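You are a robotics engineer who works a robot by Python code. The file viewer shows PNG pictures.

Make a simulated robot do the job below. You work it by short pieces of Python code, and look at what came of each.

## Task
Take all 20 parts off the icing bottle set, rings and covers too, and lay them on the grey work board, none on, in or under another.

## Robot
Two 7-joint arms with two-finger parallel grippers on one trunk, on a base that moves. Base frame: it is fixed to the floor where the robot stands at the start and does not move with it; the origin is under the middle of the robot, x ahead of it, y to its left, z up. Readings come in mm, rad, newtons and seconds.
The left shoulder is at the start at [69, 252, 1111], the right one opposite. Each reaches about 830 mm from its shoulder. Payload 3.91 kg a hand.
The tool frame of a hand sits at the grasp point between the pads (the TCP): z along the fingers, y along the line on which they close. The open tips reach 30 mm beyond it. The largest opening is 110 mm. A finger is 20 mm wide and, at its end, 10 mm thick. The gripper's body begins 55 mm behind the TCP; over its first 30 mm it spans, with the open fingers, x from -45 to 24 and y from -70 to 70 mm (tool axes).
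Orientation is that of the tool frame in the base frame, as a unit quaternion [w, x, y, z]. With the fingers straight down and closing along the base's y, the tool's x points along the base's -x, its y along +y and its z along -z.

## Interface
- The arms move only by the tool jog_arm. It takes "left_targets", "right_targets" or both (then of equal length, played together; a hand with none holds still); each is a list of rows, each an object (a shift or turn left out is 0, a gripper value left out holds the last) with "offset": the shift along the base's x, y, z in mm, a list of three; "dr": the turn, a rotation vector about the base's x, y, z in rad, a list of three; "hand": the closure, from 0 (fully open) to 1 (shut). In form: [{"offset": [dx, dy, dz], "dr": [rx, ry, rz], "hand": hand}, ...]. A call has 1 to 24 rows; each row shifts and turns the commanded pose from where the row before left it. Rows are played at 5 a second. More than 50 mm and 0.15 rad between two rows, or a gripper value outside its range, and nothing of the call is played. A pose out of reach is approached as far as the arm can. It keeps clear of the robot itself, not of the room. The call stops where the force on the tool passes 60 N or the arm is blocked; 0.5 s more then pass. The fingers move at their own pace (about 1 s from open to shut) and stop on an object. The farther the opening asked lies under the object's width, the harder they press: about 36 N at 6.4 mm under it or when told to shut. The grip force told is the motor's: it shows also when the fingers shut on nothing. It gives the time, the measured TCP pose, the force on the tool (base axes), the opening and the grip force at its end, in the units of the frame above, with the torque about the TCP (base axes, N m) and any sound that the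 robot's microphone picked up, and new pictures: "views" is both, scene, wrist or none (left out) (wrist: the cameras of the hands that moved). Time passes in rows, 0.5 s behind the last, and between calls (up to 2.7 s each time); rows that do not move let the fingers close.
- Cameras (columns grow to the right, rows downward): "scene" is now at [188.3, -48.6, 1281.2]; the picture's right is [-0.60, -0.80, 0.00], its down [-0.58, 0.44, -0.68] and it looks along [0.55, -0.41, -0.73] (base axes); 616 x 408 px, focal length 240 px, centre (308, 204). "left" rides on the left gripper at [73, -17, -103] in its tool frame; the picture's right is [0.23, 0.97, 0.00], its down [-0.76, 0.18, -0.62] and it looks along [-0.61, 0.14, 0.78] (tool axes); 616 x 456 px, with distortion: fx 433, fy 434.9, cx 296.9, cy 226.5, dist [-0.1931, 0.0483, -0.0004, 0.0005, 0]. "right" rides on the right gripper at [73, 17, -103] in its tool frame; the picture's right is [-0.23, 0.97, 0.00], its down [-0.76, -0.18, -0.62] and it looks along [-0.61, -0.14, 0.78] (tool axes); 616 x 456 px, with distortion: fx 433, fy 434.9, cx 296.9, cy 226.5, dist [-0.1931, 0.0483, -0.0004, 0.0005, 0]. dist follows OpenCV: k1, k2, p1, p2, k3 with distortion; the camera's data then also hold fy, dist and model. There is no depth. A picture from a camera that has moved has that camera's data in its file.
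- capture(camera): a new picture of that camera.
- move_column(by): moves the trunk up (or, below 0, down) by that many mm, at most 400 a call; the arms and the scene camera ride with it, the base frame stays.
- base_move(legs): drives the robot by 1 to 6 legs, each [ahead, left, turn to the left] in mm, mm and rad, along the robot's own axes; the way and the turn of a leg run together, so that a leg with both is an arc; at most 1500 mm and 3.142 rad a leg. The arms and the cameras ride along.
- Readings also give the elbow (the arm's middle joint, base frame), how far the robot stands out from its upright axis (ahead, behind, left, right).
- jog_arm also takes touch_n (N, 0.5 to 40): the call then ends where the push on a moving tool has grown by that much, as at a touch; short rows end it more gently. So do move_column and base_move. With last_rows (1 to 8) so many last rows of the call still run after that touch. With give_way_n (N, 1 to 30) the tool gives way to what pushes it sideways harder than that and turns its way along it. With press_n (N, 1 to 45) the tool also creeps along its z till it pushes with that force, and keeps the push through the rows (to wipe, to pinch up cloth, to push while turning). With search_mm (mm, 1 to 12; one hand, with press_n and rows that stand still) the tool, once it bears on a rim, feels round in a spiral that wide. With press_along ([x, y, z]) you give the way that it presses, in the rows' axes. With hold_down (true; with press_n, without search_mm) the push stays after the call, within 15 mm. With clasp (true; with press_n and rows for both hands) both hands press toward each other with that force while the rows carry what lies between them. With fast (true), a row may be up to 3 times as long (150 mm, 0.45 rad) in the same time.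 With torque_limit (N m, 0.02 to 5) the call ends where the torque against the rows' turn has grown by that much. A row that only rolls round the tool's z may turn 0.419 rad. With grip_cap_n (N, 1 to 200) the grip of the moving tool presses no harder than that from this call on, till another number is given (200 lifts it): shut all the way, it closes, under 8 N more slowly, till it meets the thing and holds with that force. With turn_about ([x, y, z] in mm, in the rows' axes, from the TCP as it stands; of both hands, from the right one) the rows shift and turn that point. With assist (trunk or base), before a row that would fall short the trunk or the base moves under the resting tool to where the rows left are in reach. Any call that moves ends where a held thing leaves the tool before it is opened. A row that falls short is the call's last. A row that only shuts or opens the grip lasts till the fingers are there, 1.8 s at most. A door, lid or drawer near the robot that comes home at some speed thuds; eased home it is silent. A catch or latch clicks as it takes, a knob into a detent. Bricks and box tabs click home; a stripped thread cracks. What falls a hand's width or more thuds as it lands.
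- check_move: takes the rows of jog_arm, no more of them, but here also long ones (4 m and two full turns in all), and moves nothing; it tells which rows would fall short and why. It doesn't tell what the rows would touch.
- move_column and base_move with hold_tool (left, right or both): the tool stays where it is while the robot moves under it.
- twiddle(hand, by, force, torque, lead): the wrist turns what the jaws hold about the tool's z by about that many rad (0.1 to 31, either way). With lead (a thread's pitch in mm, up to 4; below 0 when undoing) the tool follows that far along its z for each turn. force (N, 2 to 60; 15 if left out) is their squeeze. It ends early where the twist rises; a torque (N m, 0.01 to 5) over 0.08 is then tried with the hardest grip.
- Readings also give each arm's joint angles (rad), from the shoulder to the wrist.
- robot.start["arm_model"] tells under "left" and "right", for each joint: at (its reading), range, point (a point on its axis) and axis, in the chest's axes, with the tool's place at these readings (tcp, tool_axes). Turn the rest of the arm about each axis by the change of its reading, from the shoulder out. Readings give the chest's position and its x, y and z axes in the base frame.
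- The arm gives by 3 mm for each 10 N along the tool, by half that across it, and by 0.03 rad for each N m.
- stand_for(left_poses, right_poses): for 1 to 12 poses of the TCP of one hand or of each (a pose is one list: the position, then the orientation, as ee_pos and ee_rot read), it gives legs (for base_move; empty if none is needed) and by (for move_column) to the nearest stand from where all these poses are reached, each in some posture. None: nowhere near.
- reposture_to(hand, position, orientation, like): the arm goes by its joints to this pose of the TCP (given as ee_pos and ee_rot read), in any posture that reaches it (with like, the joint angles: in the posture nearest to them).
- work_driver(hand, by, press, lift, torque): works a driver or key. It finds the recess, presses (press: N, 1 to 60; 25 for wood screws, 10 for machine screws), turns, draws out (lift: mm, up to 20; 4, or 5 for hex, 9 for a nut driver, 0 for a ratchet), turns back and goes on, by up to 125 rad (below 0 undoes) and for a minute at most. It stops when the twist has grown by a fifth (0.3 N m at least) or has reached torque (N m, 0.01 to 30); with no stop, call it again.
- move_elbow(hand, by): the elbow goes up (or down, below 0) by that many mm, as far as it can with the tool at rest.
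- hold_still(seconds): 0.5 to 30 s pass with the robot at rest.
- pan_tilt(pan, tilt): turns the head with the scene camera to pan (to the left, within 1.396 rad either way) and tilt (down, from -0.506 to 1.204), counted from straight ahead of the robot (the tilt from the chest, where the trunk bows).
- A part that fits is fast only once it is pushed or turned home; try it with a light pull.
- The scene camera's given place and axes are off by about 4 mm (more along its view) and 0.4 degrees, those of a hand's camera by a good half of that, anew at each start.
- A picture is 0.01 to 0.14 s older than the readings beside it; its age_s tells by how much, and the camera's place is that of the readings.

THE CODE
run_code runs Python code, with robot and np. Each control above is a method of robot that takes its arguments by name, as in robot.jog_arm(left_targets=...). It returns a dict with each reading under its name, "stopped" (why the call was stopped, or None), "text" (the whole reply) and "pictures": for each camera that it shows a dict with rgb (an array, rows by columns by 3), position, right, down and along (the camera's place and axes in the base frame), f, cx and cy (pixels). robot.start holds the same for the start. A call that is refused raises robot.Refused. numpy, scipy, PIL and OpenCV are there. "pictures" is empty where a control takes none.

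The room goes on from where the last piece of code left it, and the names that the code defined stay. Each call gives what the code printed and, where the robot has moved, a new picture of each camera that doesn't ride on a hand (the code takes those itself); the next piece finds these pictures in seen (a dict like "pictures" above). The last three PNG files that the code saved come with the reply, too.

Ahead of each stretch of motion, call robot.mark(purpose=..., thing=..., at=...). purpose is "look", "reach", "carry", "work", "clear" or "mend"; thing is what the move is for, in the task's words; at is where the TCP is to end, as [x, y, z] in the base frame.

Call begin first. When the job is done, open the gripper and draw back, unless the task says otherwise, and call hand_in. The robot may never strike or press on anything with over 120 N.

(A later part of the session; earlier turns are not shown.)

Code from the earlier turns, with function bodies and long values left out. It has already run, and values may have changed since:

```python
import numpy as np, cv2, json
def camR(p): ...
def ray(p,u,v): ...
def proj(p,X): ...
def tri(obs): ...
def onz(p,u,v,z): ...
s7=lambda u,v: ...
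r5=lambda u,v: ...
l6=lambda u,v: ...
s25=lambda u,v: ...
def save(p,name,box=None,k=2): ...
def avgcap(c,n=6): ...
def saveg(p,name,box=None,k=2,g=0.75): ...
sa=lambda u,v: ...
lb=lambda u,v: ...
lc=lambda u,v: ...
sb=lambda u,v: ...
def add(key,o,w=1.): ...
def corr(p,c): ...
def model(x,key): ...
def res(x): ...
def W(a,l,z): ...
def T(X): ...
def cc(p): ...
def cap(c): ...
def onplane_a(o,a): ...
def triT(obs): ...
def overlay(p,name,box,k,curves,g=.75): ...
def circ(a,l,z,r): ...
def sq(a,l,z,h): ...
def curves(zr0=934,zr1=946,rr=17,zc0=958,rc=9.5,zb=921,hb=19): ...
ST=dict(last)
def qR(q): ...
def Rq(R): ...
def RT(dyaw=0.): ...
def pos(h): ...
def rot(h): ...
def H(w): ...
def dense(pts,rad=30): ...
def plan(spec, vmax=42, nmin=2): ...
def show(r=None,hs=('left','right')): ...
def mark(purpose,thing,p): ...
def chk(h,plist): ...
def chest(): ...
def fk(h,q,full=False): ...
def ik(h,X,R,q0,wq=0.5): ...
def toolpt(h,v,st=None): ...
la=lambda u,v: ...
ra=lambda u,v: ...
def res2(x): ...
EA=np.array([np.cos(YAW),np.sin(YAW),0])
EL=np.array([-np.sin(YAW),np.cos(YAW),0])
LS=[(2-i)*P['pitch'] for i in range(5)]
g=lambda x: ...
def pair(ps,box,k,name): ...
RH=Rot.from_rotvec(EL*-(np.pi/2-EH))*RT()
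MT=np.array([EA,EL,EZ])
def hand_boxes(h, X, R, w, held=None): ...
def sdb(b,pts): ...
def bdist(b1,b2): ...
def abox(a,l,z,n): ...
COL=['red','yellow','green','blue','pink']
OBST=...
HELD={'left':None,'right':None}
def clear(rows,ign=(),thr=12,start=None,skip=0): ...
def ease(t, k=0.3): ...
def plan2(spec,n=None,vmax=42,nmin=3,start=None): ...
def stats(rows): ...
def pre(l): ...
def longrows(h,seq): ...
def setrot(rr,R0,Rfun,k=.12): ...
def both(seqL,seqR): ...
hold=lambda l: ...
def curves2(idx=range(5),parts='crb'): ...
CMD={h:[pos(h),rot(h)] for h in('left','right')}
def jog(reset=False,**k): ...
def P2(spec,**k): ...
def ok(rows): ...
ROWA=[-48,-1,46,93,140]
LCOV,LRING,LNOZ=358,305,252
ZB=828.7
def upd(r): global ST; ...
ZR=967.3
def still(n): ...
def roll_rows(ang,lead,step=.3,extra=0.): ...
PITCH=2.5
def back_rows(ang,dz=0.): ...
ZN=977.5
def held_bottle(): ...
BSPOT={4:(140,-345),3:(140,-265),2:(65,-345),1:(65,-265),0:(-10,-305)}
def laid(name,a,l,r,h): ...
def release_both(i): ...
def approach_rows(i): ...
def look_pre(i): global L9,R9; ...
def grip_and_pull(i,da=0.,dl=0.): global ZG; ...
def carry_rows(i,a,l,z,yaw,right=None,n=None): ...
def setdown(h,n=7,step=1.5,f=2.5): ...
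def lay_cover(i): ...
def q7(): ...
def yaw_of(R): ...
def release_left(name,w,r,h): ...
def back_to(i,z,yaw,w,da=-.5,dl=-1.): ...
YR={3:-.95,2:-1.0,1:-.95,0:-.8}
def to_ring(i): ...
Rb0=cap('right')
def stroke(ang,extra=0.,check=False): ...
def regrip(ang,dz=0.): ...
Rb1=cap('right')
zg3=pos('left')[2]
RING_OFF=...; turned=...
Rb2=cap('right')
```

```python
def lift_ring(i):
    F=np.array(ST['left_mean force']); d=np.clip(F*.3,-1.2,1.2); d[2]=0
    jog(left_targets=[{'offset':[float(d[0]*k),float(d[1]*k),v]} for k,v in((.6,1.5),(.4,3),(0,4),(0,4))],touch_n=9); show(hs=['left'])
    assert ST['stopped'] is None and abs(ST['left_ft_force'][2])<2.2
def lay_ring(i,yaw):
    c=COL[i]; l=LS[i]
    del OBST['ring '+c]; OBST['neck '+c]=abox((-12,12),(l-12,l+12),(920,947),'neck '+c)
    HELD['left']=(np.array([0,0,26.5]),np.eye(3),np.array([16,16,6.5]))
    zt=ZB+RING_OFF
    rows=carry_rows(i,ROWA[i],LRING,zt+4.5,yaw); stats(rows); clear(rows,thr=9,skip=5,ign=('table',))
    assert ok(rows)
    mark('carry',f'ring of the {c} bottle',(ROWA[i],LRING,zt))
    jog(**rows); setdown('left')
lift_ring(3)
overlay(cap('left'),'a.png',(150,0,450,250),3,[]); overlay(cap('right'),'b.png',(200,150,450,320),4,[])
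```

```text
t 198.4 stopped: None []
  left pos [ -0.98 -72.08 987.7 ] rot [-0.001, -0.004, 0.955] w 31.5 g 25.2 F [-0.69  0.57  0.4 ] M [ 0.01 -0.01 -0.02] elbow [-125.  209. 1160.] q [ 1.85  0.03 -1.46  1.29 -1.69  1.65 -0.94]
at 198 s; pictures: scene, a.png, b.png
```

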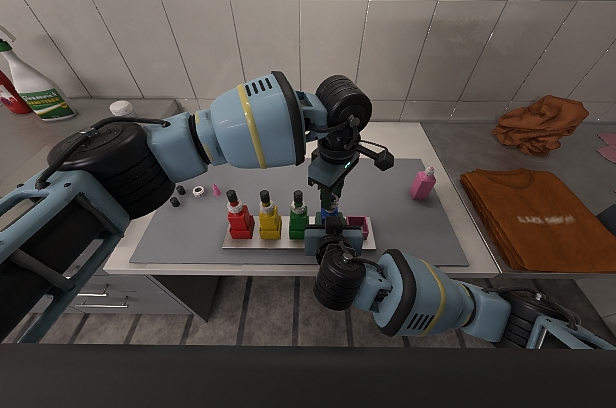

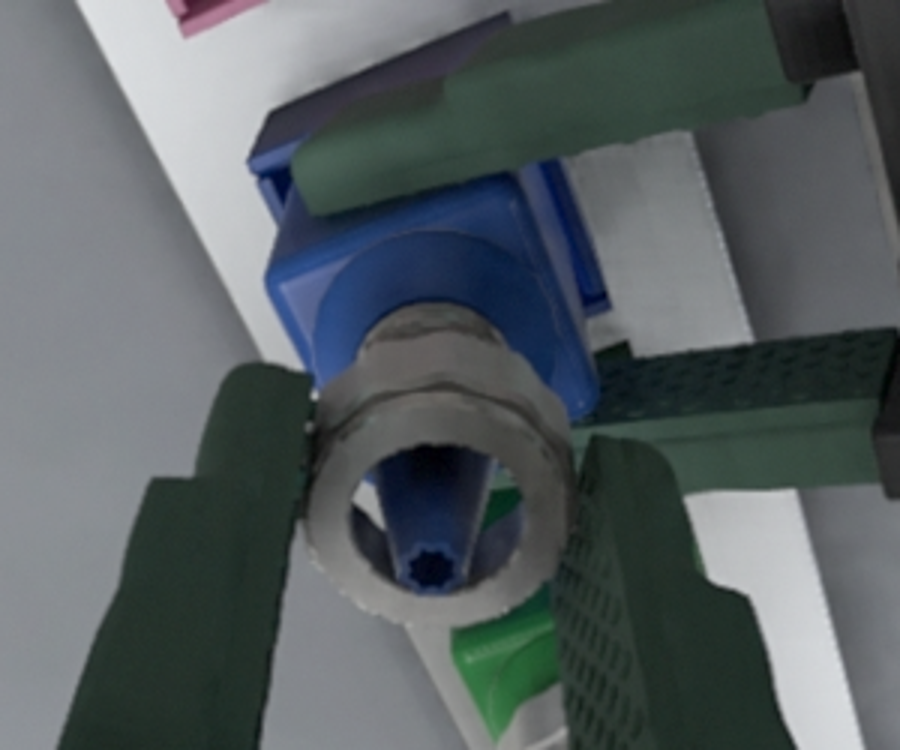

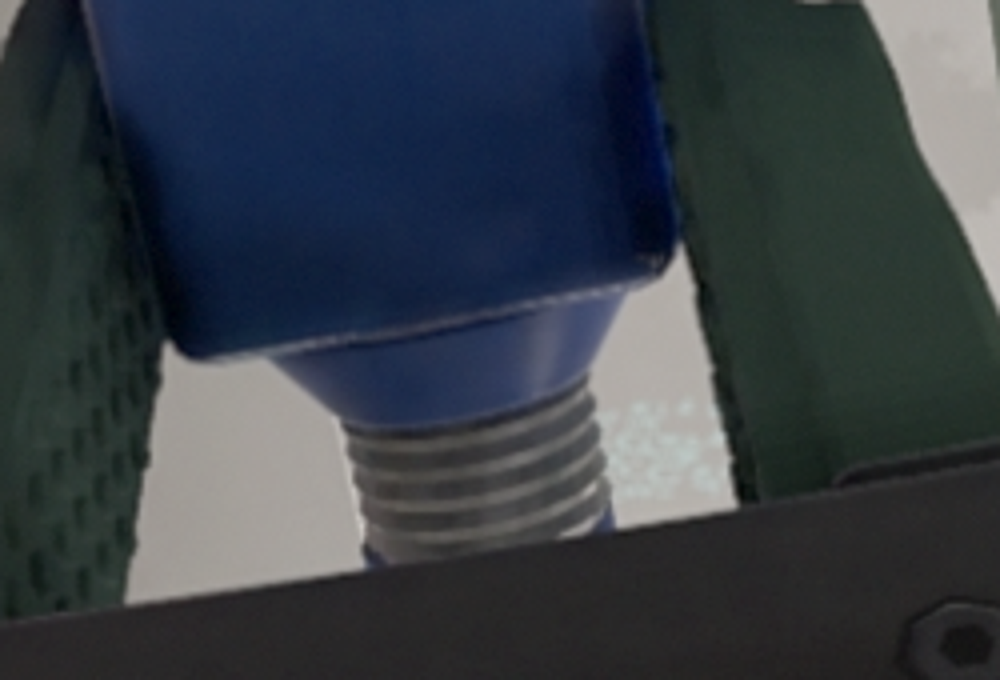

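```python
def to_nozzle(i,yaw):
    global ZGN
    c=COL[i]
    release_left('ring of the %s bottle'%c,42,17,13)
    rows,p=back_to(i,ZN+.3,yaw,34); stats(rows); clear(rows,thr=8,skip=4,ign=('nozzle '+c,'neck '+c))
    assert ok(rows)
    mark('reach',f'nozzle of the {c} bottle',p)
    jog(**rows); show(hs=['left'])
lay_ring(3,.1)
La=cap('left')
to_nozzle(3,.2)
overlay(La,'a.png',(0,0,616,456),2,[]); overlay(cap('left'),'b.png',(150,0,450,280),3,[])
```

```text
left_targets 20 step 42.3 turn 0.076
t 204.2 stopped: stopped in row 5 (left hand): the force on the tool changed by as much as was asked; the commanded pose now lies on the row's line, as far along as the tool got []
  left pos [ 92.9  304.49 860.9 ] rot [0.002, 0.0, 0.095] w 31.5 g 24.8 F [-0.39 -0.61 -0.4 ] M [-0.03  0.02 -0.03] elbow [-193.  412. 1107.] q [ 1.65  0.67 -1.46  1.12 -1.75  1.41 -2.59]
left_targets 20 step 43.1 turn 0.007
t 209.0 stopped: None []
  left pos [  0.3  -70.53 978.5 ] rot [-0.005, -0.003, 0.202] w 33.5 g 0.1 F [-0.2   0.46 -0.2 ] M [-0.01  0.02 -0.03] elbow [-127.  210. 1152.] q [ 1.83  0.03 -1.46  1.29 -1.71  1.64 -1.7 ]
at 209 s; pictures: scene, a.png, b.png
```

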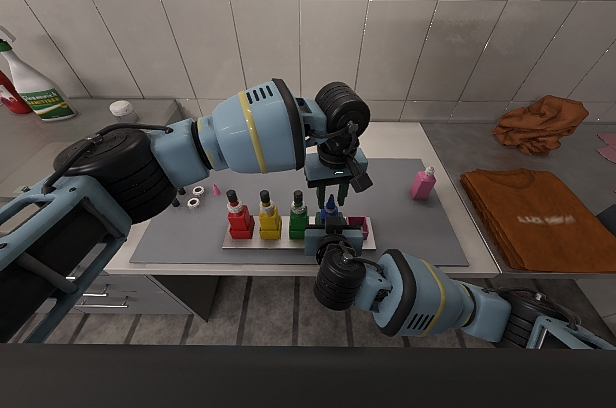

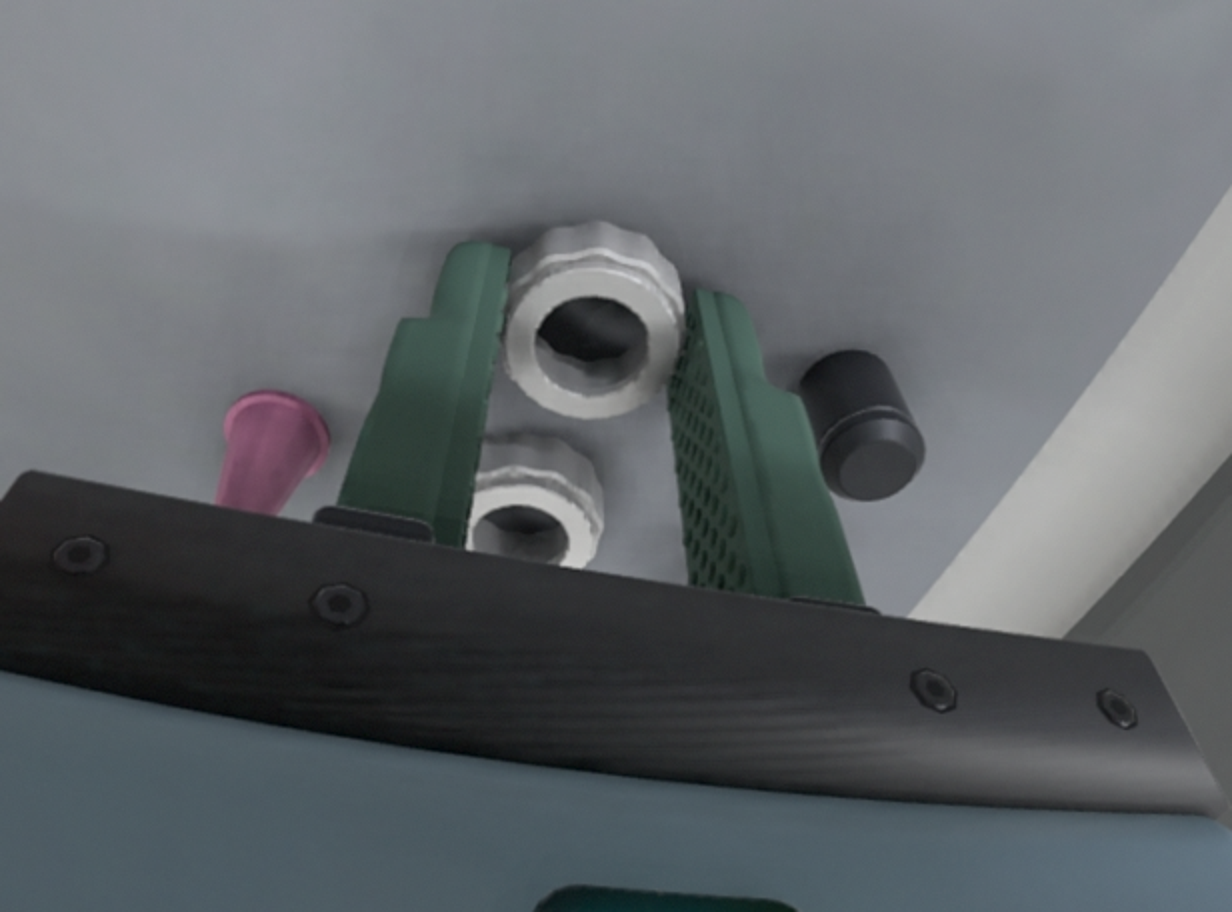

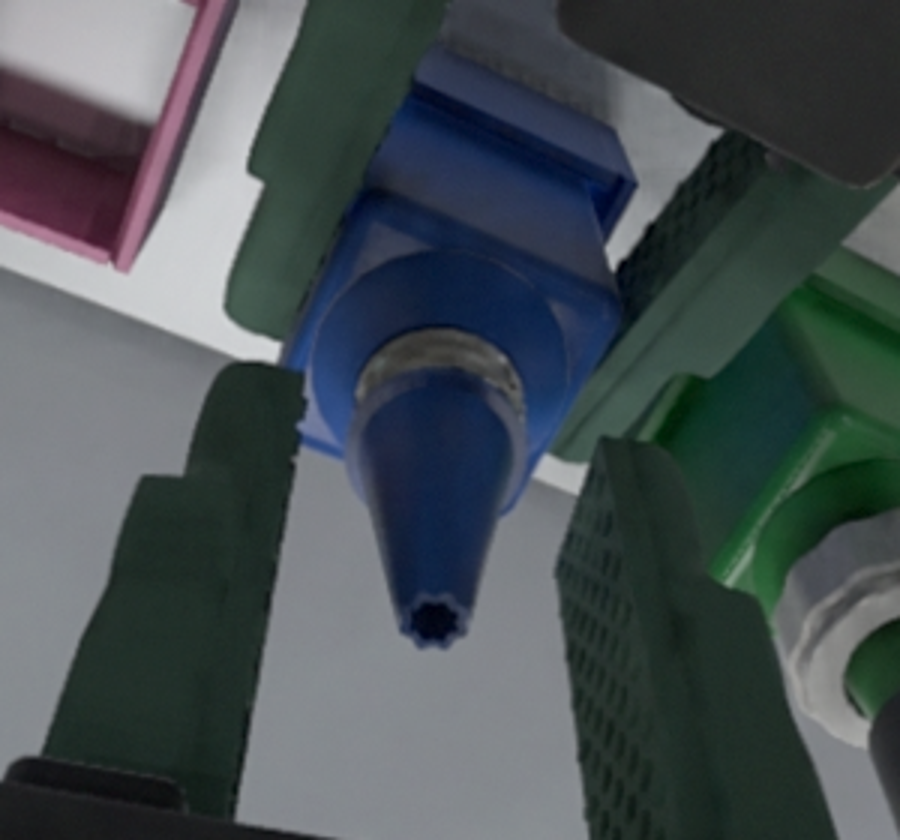

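```python
def carry_both(i,yaw=.2):
    c=COL[i]
    jog(left_targets=[{'hand':1.0}],grip_cap_n=12); show()
    assert 14<ST['left_width']<21
    zn=pos('left')[2]-115.8; zb=pos('right')[2]-12.5
    for k in('nozzle ','neck ','bottle '): OBST.pop(k+c,None)
    HELD['left']=(np.array([0,0,15.]),np.eye(3),np.array([11,11,18.])); HELD['right']=held_bottle()
    cr=T(CMD['right'][0]); ba,bl=BSPOT[i]; ta=ba-20.5
    if ba>30: pts=[(cr[0],cr[1],cr[2]+75),(cr[0]+10,max(bl,-275),cr[2]+70),(ta,bl,cr[2]+45),(ta,bl,zb+4.5)]; rad=[25,60,35]
    else: pts=[(cr[0],cr[1],cr[2]+75),(ta,bl,cr[2]+65),(ta,bl,zb+4.5)]; rad=[25,55]
    rows=carry_rows(i,ROWA[i],LNOZ,zn+4,yaw,right=dict(pts=pts,rad=rad,R=RH,tspan=(.17,1)),n=24)
    stats(rows); clear(rows,thr=12,ign=('plate','table','socket '+c),skip=2)
    cum=np.cumsum([MT@np.array(r['offset']) for r in rows['right_targets']],0)
    print('bottle height when it first moves aside',cum[np.argmax(np.linalg.norm(cum[:,:2],axis=1)>.8)-1:][:2].round(1))
    return rows,(ta,bl,zb)
def run_carry(i,rows,p):
    assert ok(rows)
    mark('carry',f'{COL[i]} bottle and its nozzle',p)
    jog(**rows); show()
    assert ST['stopped'] is None and 14<ST['left_width']<21 and ST['right_width']>37
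    setdown('left',7,1.2,2.2); setdown('right',7,1.5,3.0)
    overlay(cap('left'),'a.png',(0,0,616,456),2,[]); overlay(cap('scene'),'b.png',(150,130,490,270),4,[])
rows,p=carry_both(3)
```

```text
t 210.6 stopped: None []
  left pos [ -1.99 -71.76 978.9 ] rot [-0.003, 0.004, 0.2] w 17.0 g 9.7 F [ 0.91 -0.58 -0.4 ] M [0.01 0.   0.01] elbow [-129.  211. 1152.] q [ 1.83  0.03 -1.46  1.28 -1.71  1.64 -1.7 ]
  right pos [-20.54 -71.11 912.8 ] rot [0.003, -1.125, 0.002] w 39.4 g 21.6 F [-0.03  0.31  0.3 ] M [-0.02  0.04 -0.01] elbow [-245. -371.  944.] q [ 1.07  0.38 -1.31  2.04 -0.32 -1.57  1.32]
left_targets 24 step 33.4 turn 0.0
right_targets 24 step 32.4 turn 0.0
   near ('L-R', 'held', 'held') (1.8, 2)
   near ('L-R', 'tip', 'held') (4.7, 2)
bottle height when it first moves aside [[ 0.   0.  38.2]
 [ 0.1 -1.  58.9]]
at 211 s; pictures: scene
```

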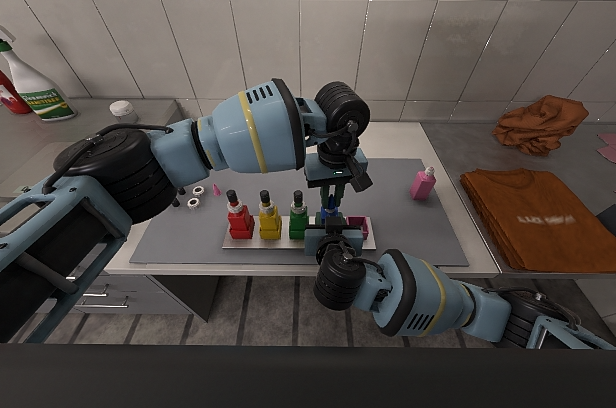

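```python
run_carry(3,rows,p)
```

```text
t 215.7 stopped: None []
  left pos [ 92.45 251.37 866.5 ] rot [0.003, 0.007, 0.21] w 17.0 g 10.7 F [-0.33 -0.25 -0.8 ] M [-0.03 -0.   -0.02] elbow [-179.  391. 1106.] q [ 1.66  0.59 -1.45  1.16 -1.77  1.44 -2.37]
  right pos [ 121.2  -264.72  904.8 ] rot [0.001, -1.128, -0.001] w 39.4 g 21.8 F [ 0.35  0.7  -2.  ] M [ 0.01  0.04 -0.03] elbow [-271. -485. 1000.] q [ 1.11  0.75 -1.04  1.77 -0.02 -0.94  1.21]
t 217.4 stopped: stopped in row 6 (left hand): the force on the tool changed by as much as was asked; the commanded pose now lies on the row's line, as far along as the tool got []
  left pos [ 93.35 251.33 862.8 ] rot [0.003, 0.007, 0.21] w 17.0 g 9.8 F [1.31 0.25 0.7 ] M [0.03 0.03 0.03] elbow [-178.  389. 1102.] q [ 1.65  0.59 -1.45  1.16 -1.78  1.43 -2.37]
t 219.1 stopped: stopped in row 6 (right hand): the force on the tool changed by as much as was asked; the commanded pose now lies on the row's line, as far along as the tool got []
  right pos [ 120.22 -264.72  900.3 ] rot [0.001, -1.128, 0.002] w 39.4 g 21.8 F [ 1.14 -0.59  1.  ] M [-0.04  0.02  0.01] elbow [-272. -479.  996.] q [ 1.1   0.74 -1.04  1.76 -0.04 -0.94  1.22]
at 219 s; pictures: scene, a.png, b.png
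```

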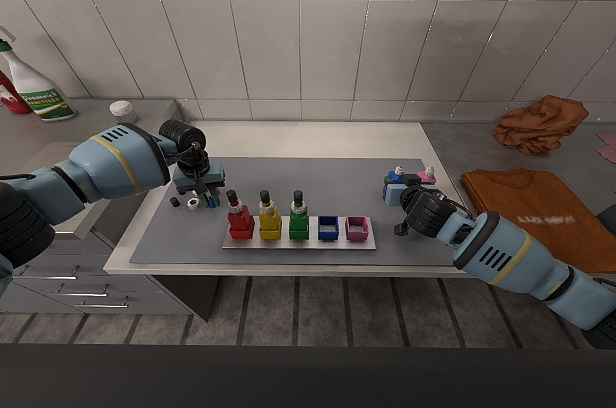

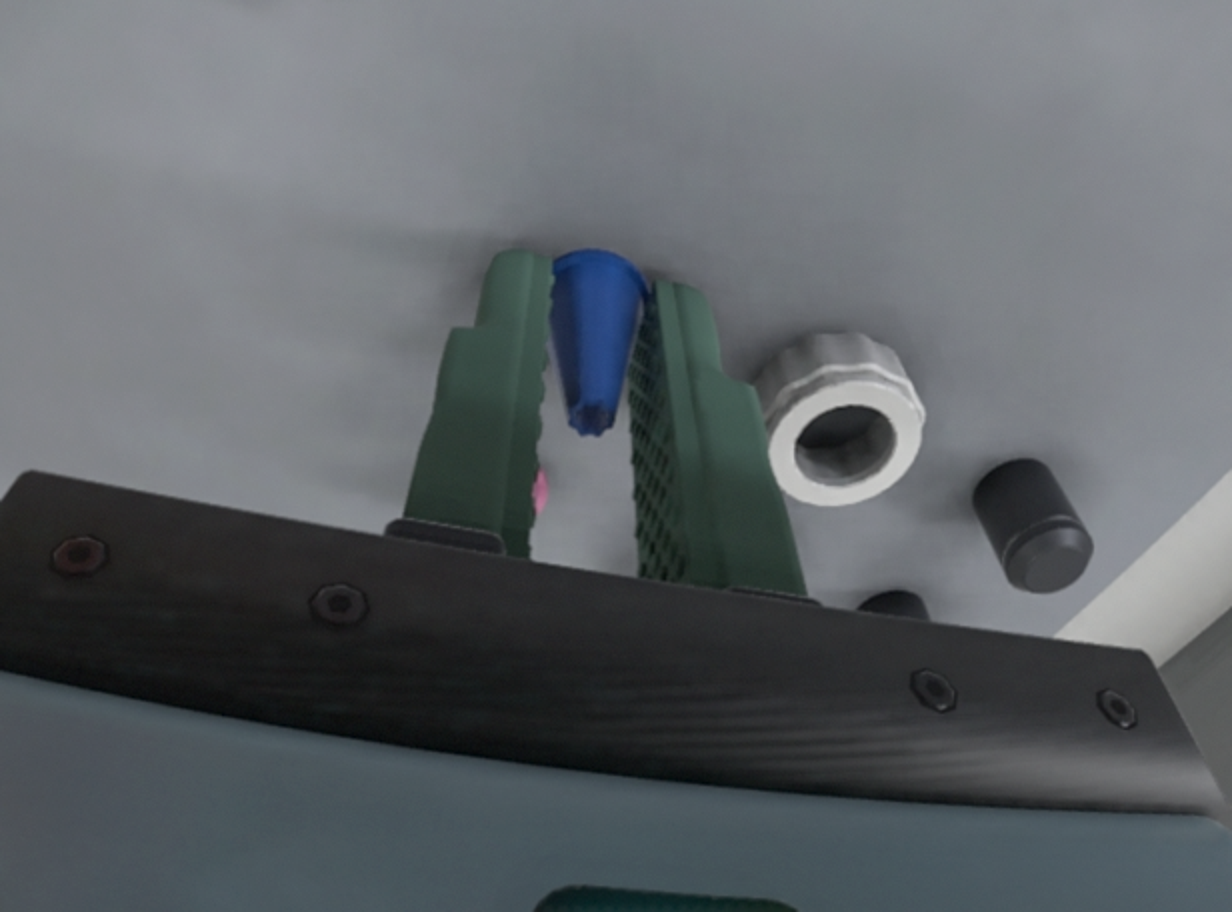

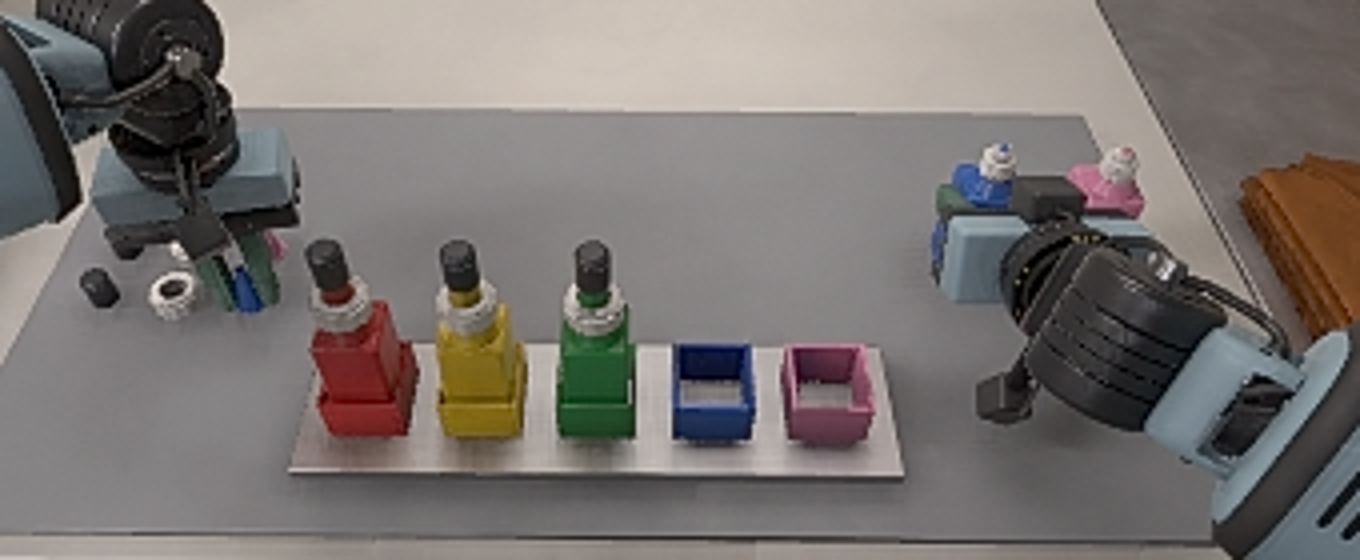

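```python
release_both(3)
rows=approach_rows(2); stats(rows); clear(rows,thr=12,skip=3)
if ok(rows):
    mark('reach','green bottle (to hold) and its cover',hold(LS[2]))
    jog(**rows); show(); look_pre(2)
```

```text
left_targets 15 step 43.3 turn 0.071
right_targets 15 step 42.5 turn 0.001
t 222.9 stopped: None []
  left pos [  -1.63   -0.41 1028.4 ] rot [-0.0, 0.002, 0.795] w 35.9 g 0.0 F [ 0.22 -0.01 -0.9 ] M [-0.01 -0.02  0.  ] elbow [-128.  277. 1168.] q [ 1.88  0.23 -1.38  1.48 -1.65  1.74 -1.11]
  right pos [-67.04  -0.37 922.  ] rot [0.001, -1.128, 0.002] w 52.7 g 0.1 F [-0.75 -0.77  1.  ] M [-0.01 -0.01 -0.05] elbow [-268. -294.  911.] q [ 0.95  0.14 -1.3   2.   -0.5  -1.7   1.2 ]
at 223 s; pictures: scene, a.png, b.png, c.png
```

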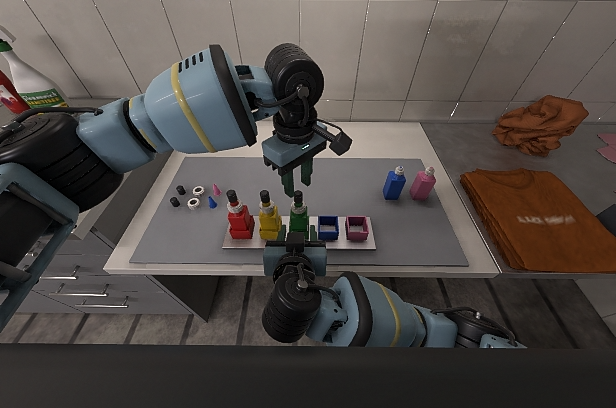

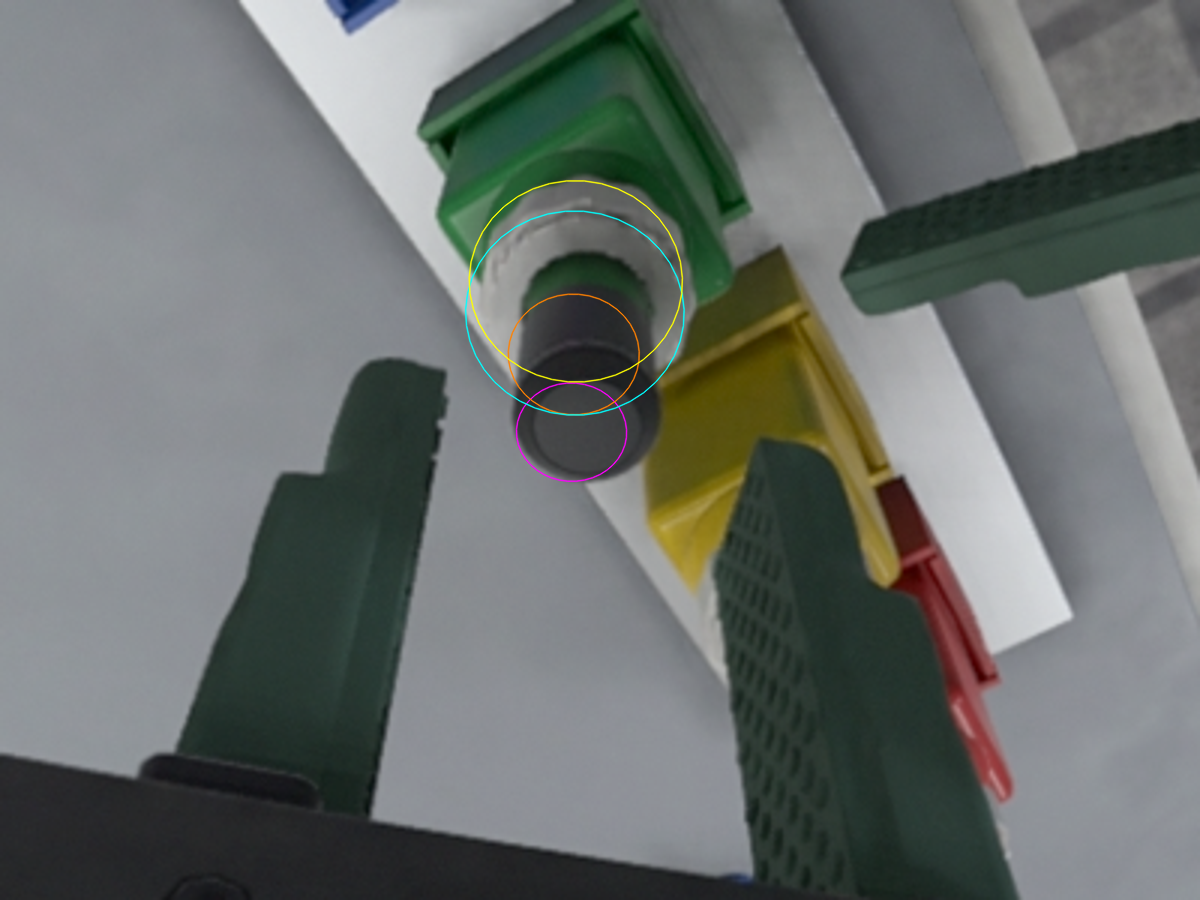

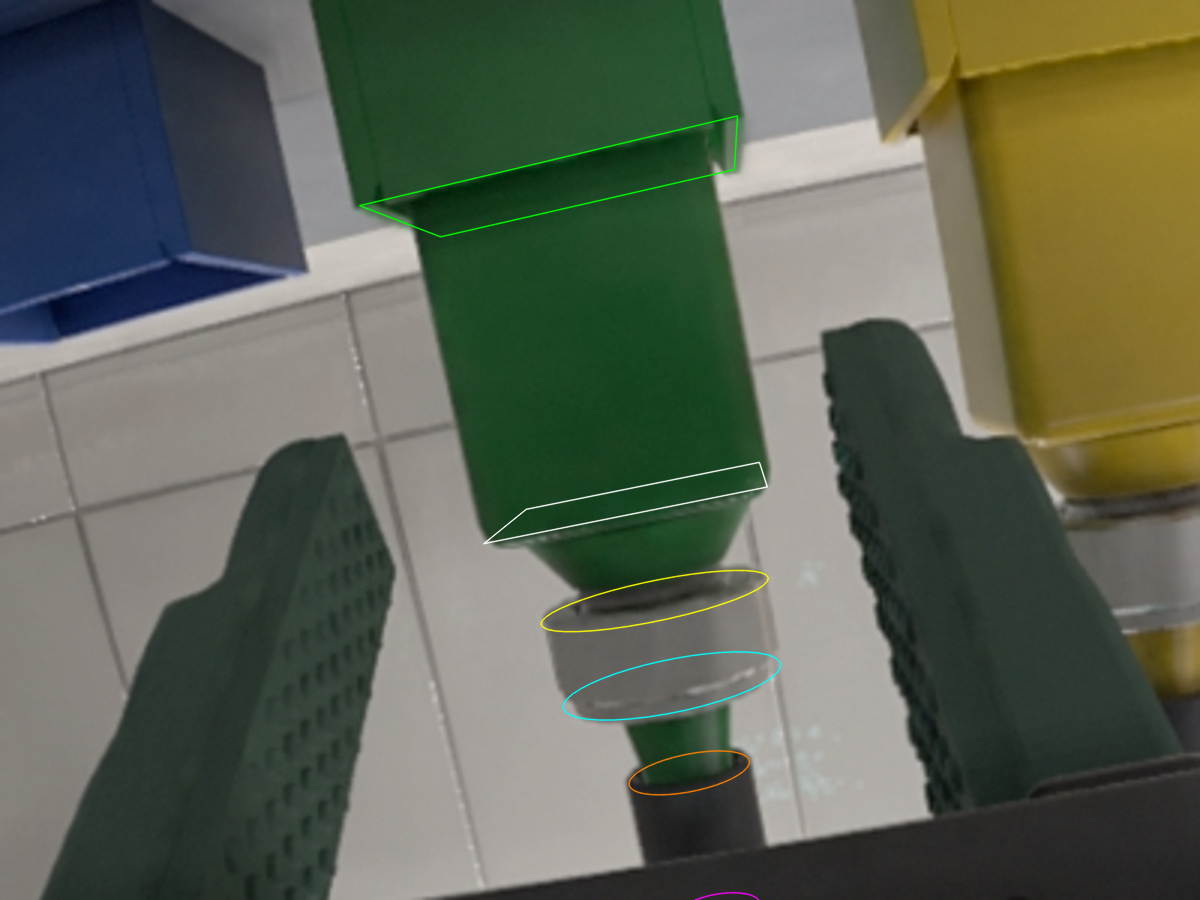

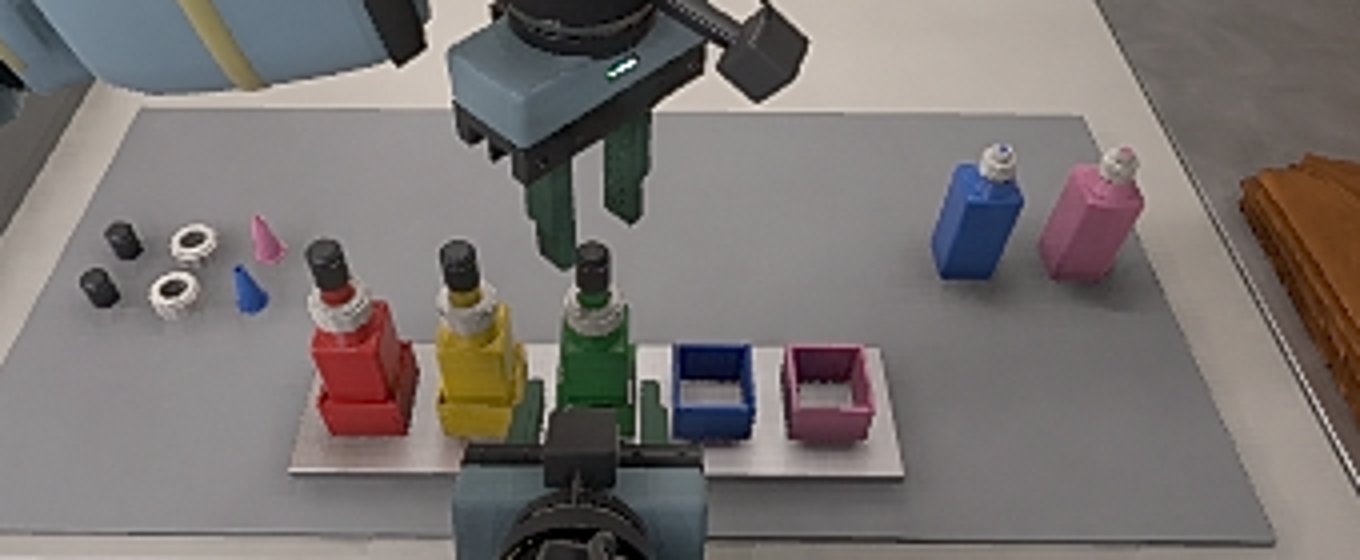

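```python
grip_and_pull(2,-1.2,0)
Lc=cap('left')
lay_cover(2)
overlay(Lc,'a.png',(150,0,450,250),3,[]); overlay(cap('left'),'b.png',(0,0,616,456),2,[])
```

```text
t 225.6 stopped: None []
  left pos [ -2.39   0.56 995.5 ] rot [-0.0, 0.002, 0.799] w 19.2 g 20.6 F [ 0.26 -0.1   0.5 ] M [0.01 0.02 0.02] elbow [-133.  280. 1154.] q [ 1.83  0.24 -1.41  1.49 -1.7   1.69 -1.11]
  right pos [-20.57   0.39 910.3 ] rot [0.001, -1.138, -0.002] w 39.9 g 21.1 F [-0.08 -0.8  -0.5 ] M [ 0.03 -0.02  0.  ] elbow [-257. -296.  920.] q [ 1.    0.14 -1.26  1.87 -0.45 -1.57  1.23]
t 227.2 stopped: None [('heard', 'pop')]
  left pos [  -2.33   -0.07 1013.  ] rot [-0.002, -0.0, 0.799] w 19.2 g 20.8 F [-0.36  0.06  0.  ] M [0.02 0.03 0.  ] elbow [-131.  279. 1162.] q [ 1.86  0.24 -1.4   1.49 -1.67  1.72 -1.11]
  right pos [-20.7    0.44 910.3 ] rot [0.001, -1.138, -0.002] w 39.9 g 21.5 F [-0.13  1.04  0.3 ] M [-0.05  0.03  0.02] elbow [-257. -296.  920.] q [ 1.    0.14 -1.26  1.87 -0.45 -1.57  1.23]
left_targets 19 step 43.0 turn 0.057
   near ('left', 'finger', 'laid cover of the blue bottle') (11.2, 18)
t 232.8 stopped: stopped in row 5 (left hand): the force on the tool changed by as much as was asked; the commanded pose now lies on the row's line, as far along as the tool got []
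  left pos [ 47.59 357.49 861.9 ] rot [0.003, -0.006, 1.399] w 19.2 g 21.2 F [-0.37 -0.16  0.5 ] M [0. 0. 0.] elbow [-240.  464. 1108.] q [ 1.58  0.87 -1.4   1.35 -1.78  1.42 -1.28]
at 233 s; pictures: scene, a.png, b.png
```

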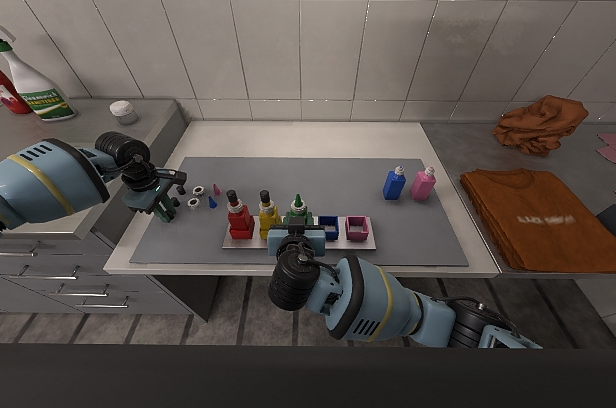

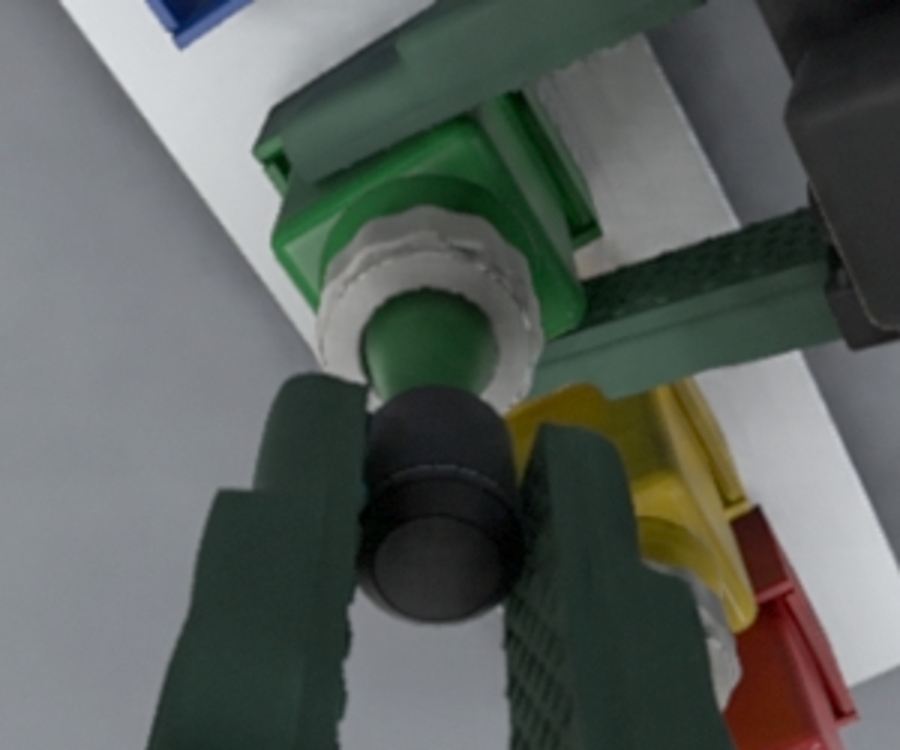

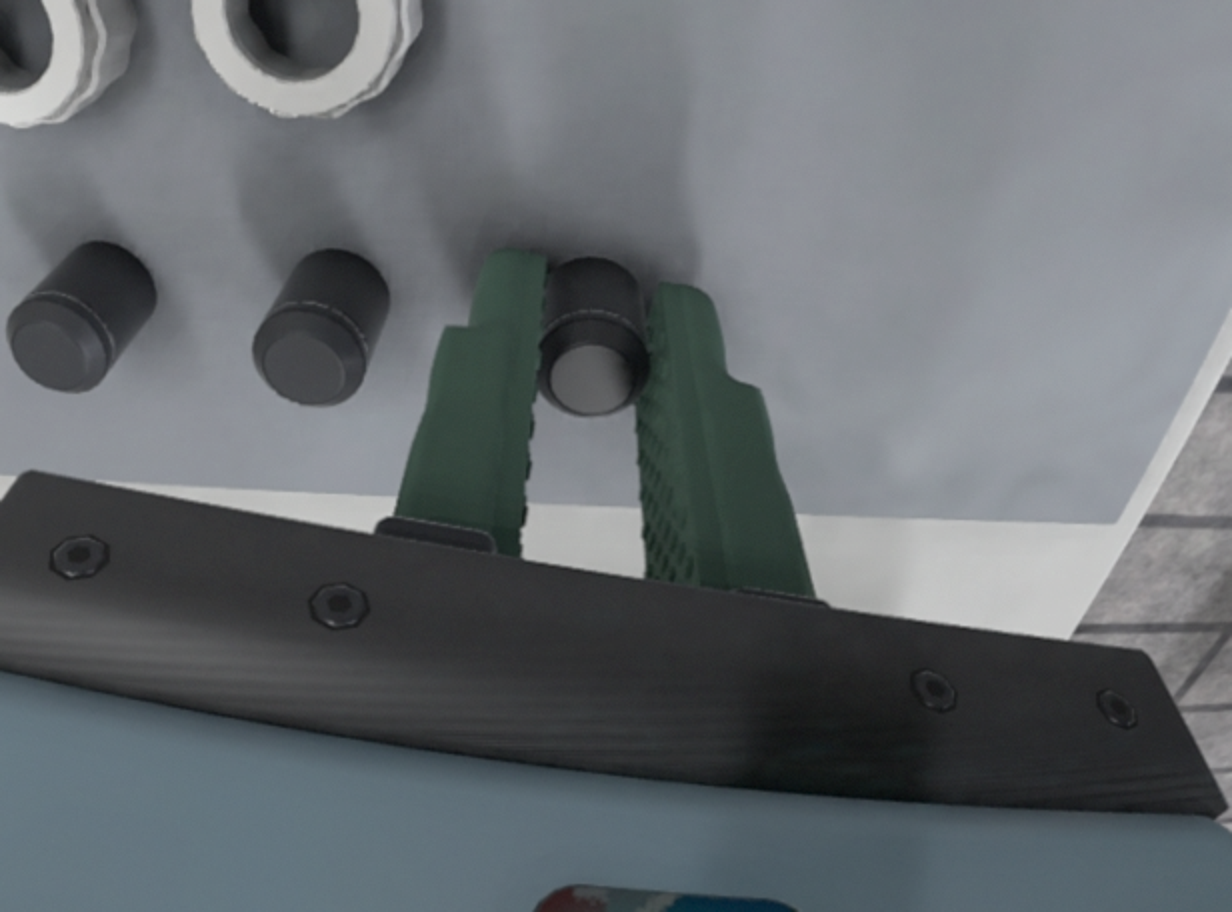

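```python
YR={2:-.6,1:-.6,0:-.55}
to_ring(2)
overlay(cap('left'),'a.png',(0,0,616,456),2,[]); Rb0=cap('right')
```

```text
left_targets 21 step 42.3 turn 0.131
t 237.9 stopped: None []
  left pos [ -1.22   0.64 966.7 ] rot [0.002, 0.002, -0.598] w 45.7 g 0.1 F [-0.65  0.48 -0.5 ] M [ 0.    0.   -0.03] elbow [-133.  279. 1141.] q [ 1.79  0.24 -1.45  1.48 -1.72  1.64 -2.51]
  right pos [-20.62   0.26 910.3 ] rot [0.001, -1.138, -0.002] w 39.9 g 21.5 F [ 0.1  -0.72  0.1 ] M [-0.04 -0.01 -0.01] elbow [-257. -296.  923.] q [ 0.99  0.14 -1.26  1.86 -0.45 -1.57  1.23]
at 238 s; pictures: scene, a.png
```

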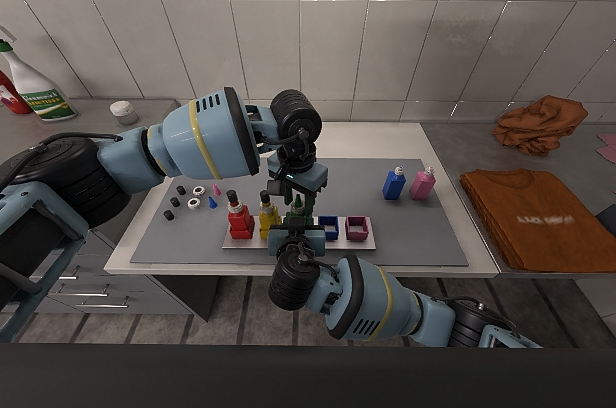

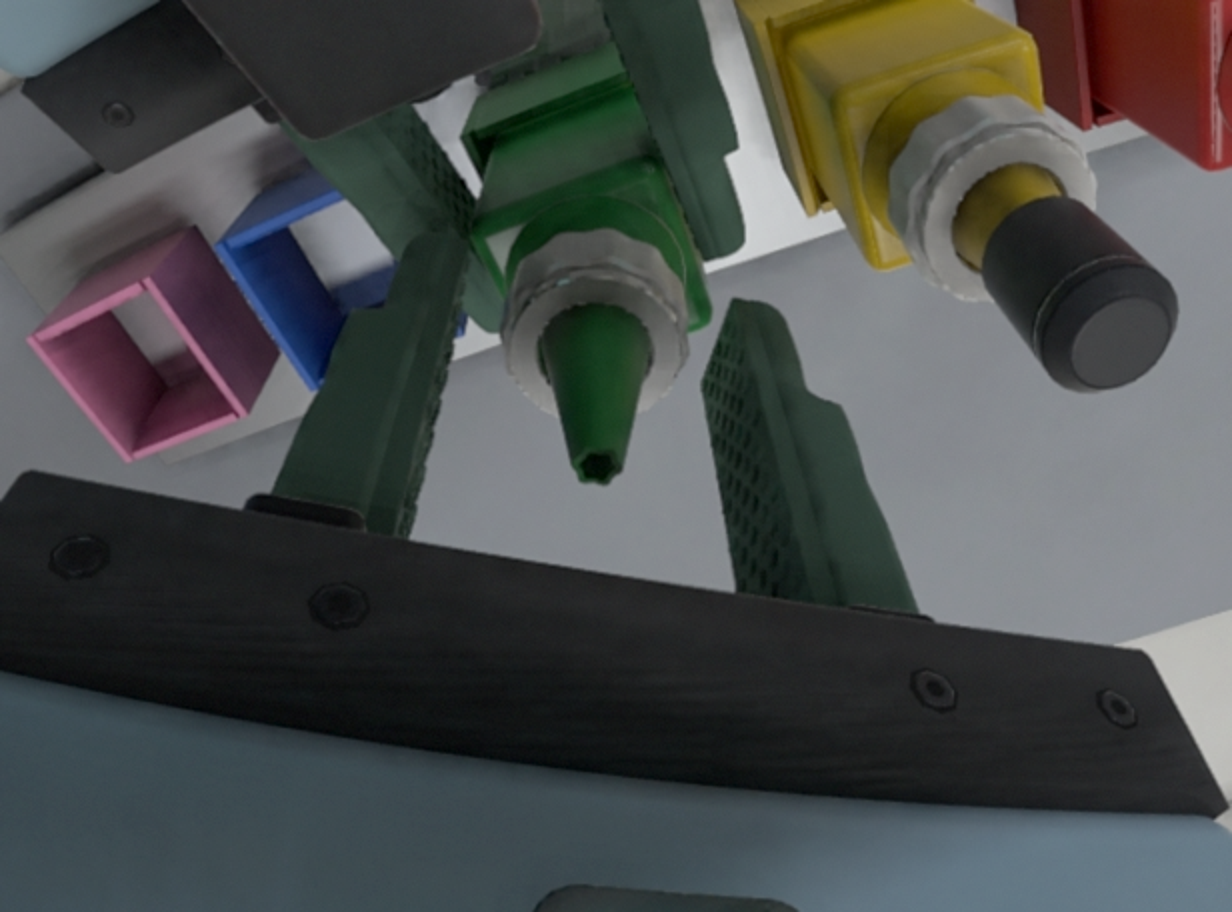

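```python
def unscrew(i):
    global RING_OFF,Rb1
    c=COL[i]; p=T(pos('left'))
    mark('work',f'unscrew the ring of the {c} bottle',(p[0],p[1],ZR+9))
    jog(left_targets=[{'hand':1.0}],grip_cap_n=28); assert 29<ST['left_width']<36
    S_=4.8
    for k in range(3):
        stroke(S_); regrip(S_)
    RING_OFF=pos('left')[2]-(935+3*S_/2/np.pi*PITCH); print('offset',RING_OFF)
    stroke(S_,extra=1.5,check=True)
    if ST['left_mean force'][2]<-1.2: stroke(.5,check=True)
    Rb1=cap('right'); pair([Rb0,Rb1],(260,200,400,300),5,'c.png')
    assert ST['left_mean force'][2]>-1.2
    lift_ring(i)
    overlay(cap('left'),'a.png',(150,0,450,250),3,[]); overlay(cap('right'),'b.png',(200,150,450,320),4,[])
unscrew(2)
```

```text
t 243.3 stopped: None []
  left pos [ -2.04   0.28 970.4 ] rot [0.005, -0.001, -2.078] w 31.9 g 25.4 F [3.11 0.39 2.2 ] M [-0.03 -0.05  0.01] elbow [-135.  272. 1108.] q [ 1.68  0.21 -1.28  1.49 -1.85  1.77  2.27]
regrip 31.2 -2.505 [ -3.06   0.59 969.  ] None
t 252.1 stopped: None []
  left pos [ -1.36   0.47 971.  ] rot [0.006, -0.004, -2.08] w 31.2 g 24.8 F [3.34 1.59 0.1 ] M [ 0.03 -0.07 -0.05] elbow [-136.  274. 1111.] q [ 1.69  0.22 -1.29  1.49 -1.85  1.77  2.27]
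regrip 31.3 -2.496 [ -2.65   1.65 971.5 ] None
t 261.0 stopped: None []
  left pos [ -0.37  -0.29 973.  ] rot [0.01, -0.0, -2.078] w 31.3 g 24.7 F [2.77 0.9  3.  ] M [-0.01 -0.02  0.03] elbow [-136.  271. 1110.] q [ 1.69  0.22 -1.29  1.49 -1.85  1.77  2.27]
regrip 31.2 -2.499 [ -2.86  -0.09 973.4 ] None
offset 32.67042204869176
t 270.3 stopped: None []
  left pos [ -1.55   0.16 976.1 ] rot [0.01, -0.0, -2.08] w 31.2 g 25.1 F [2.63 1.71 0.1 ] M [ 0.05 -0.07  0.03] elbow [-137.  272. 1115.] q [ 1.7   0.21 -1.29  1.49 -1.84  1.77  2.27]
mean [3.38, 1.1, 0.38] [-2.57, -0.07, 0.6]
t 271.6 stopped: None []
  left pos [ -1.9    1.43 988.8 ] rot [0.007, 0.001, -2.082] w 31.2 g 24.8 F [-0.02 -1.43  0.5 ] M [ 0.01  0.05 -0.04] elbow [-135.  275. 1126.] q [ 1.75  0.22 -1.32  1.49 -1.79  1.76  2.28]
at 272 s; pictures: scene, c.png, a.png, b.png
```

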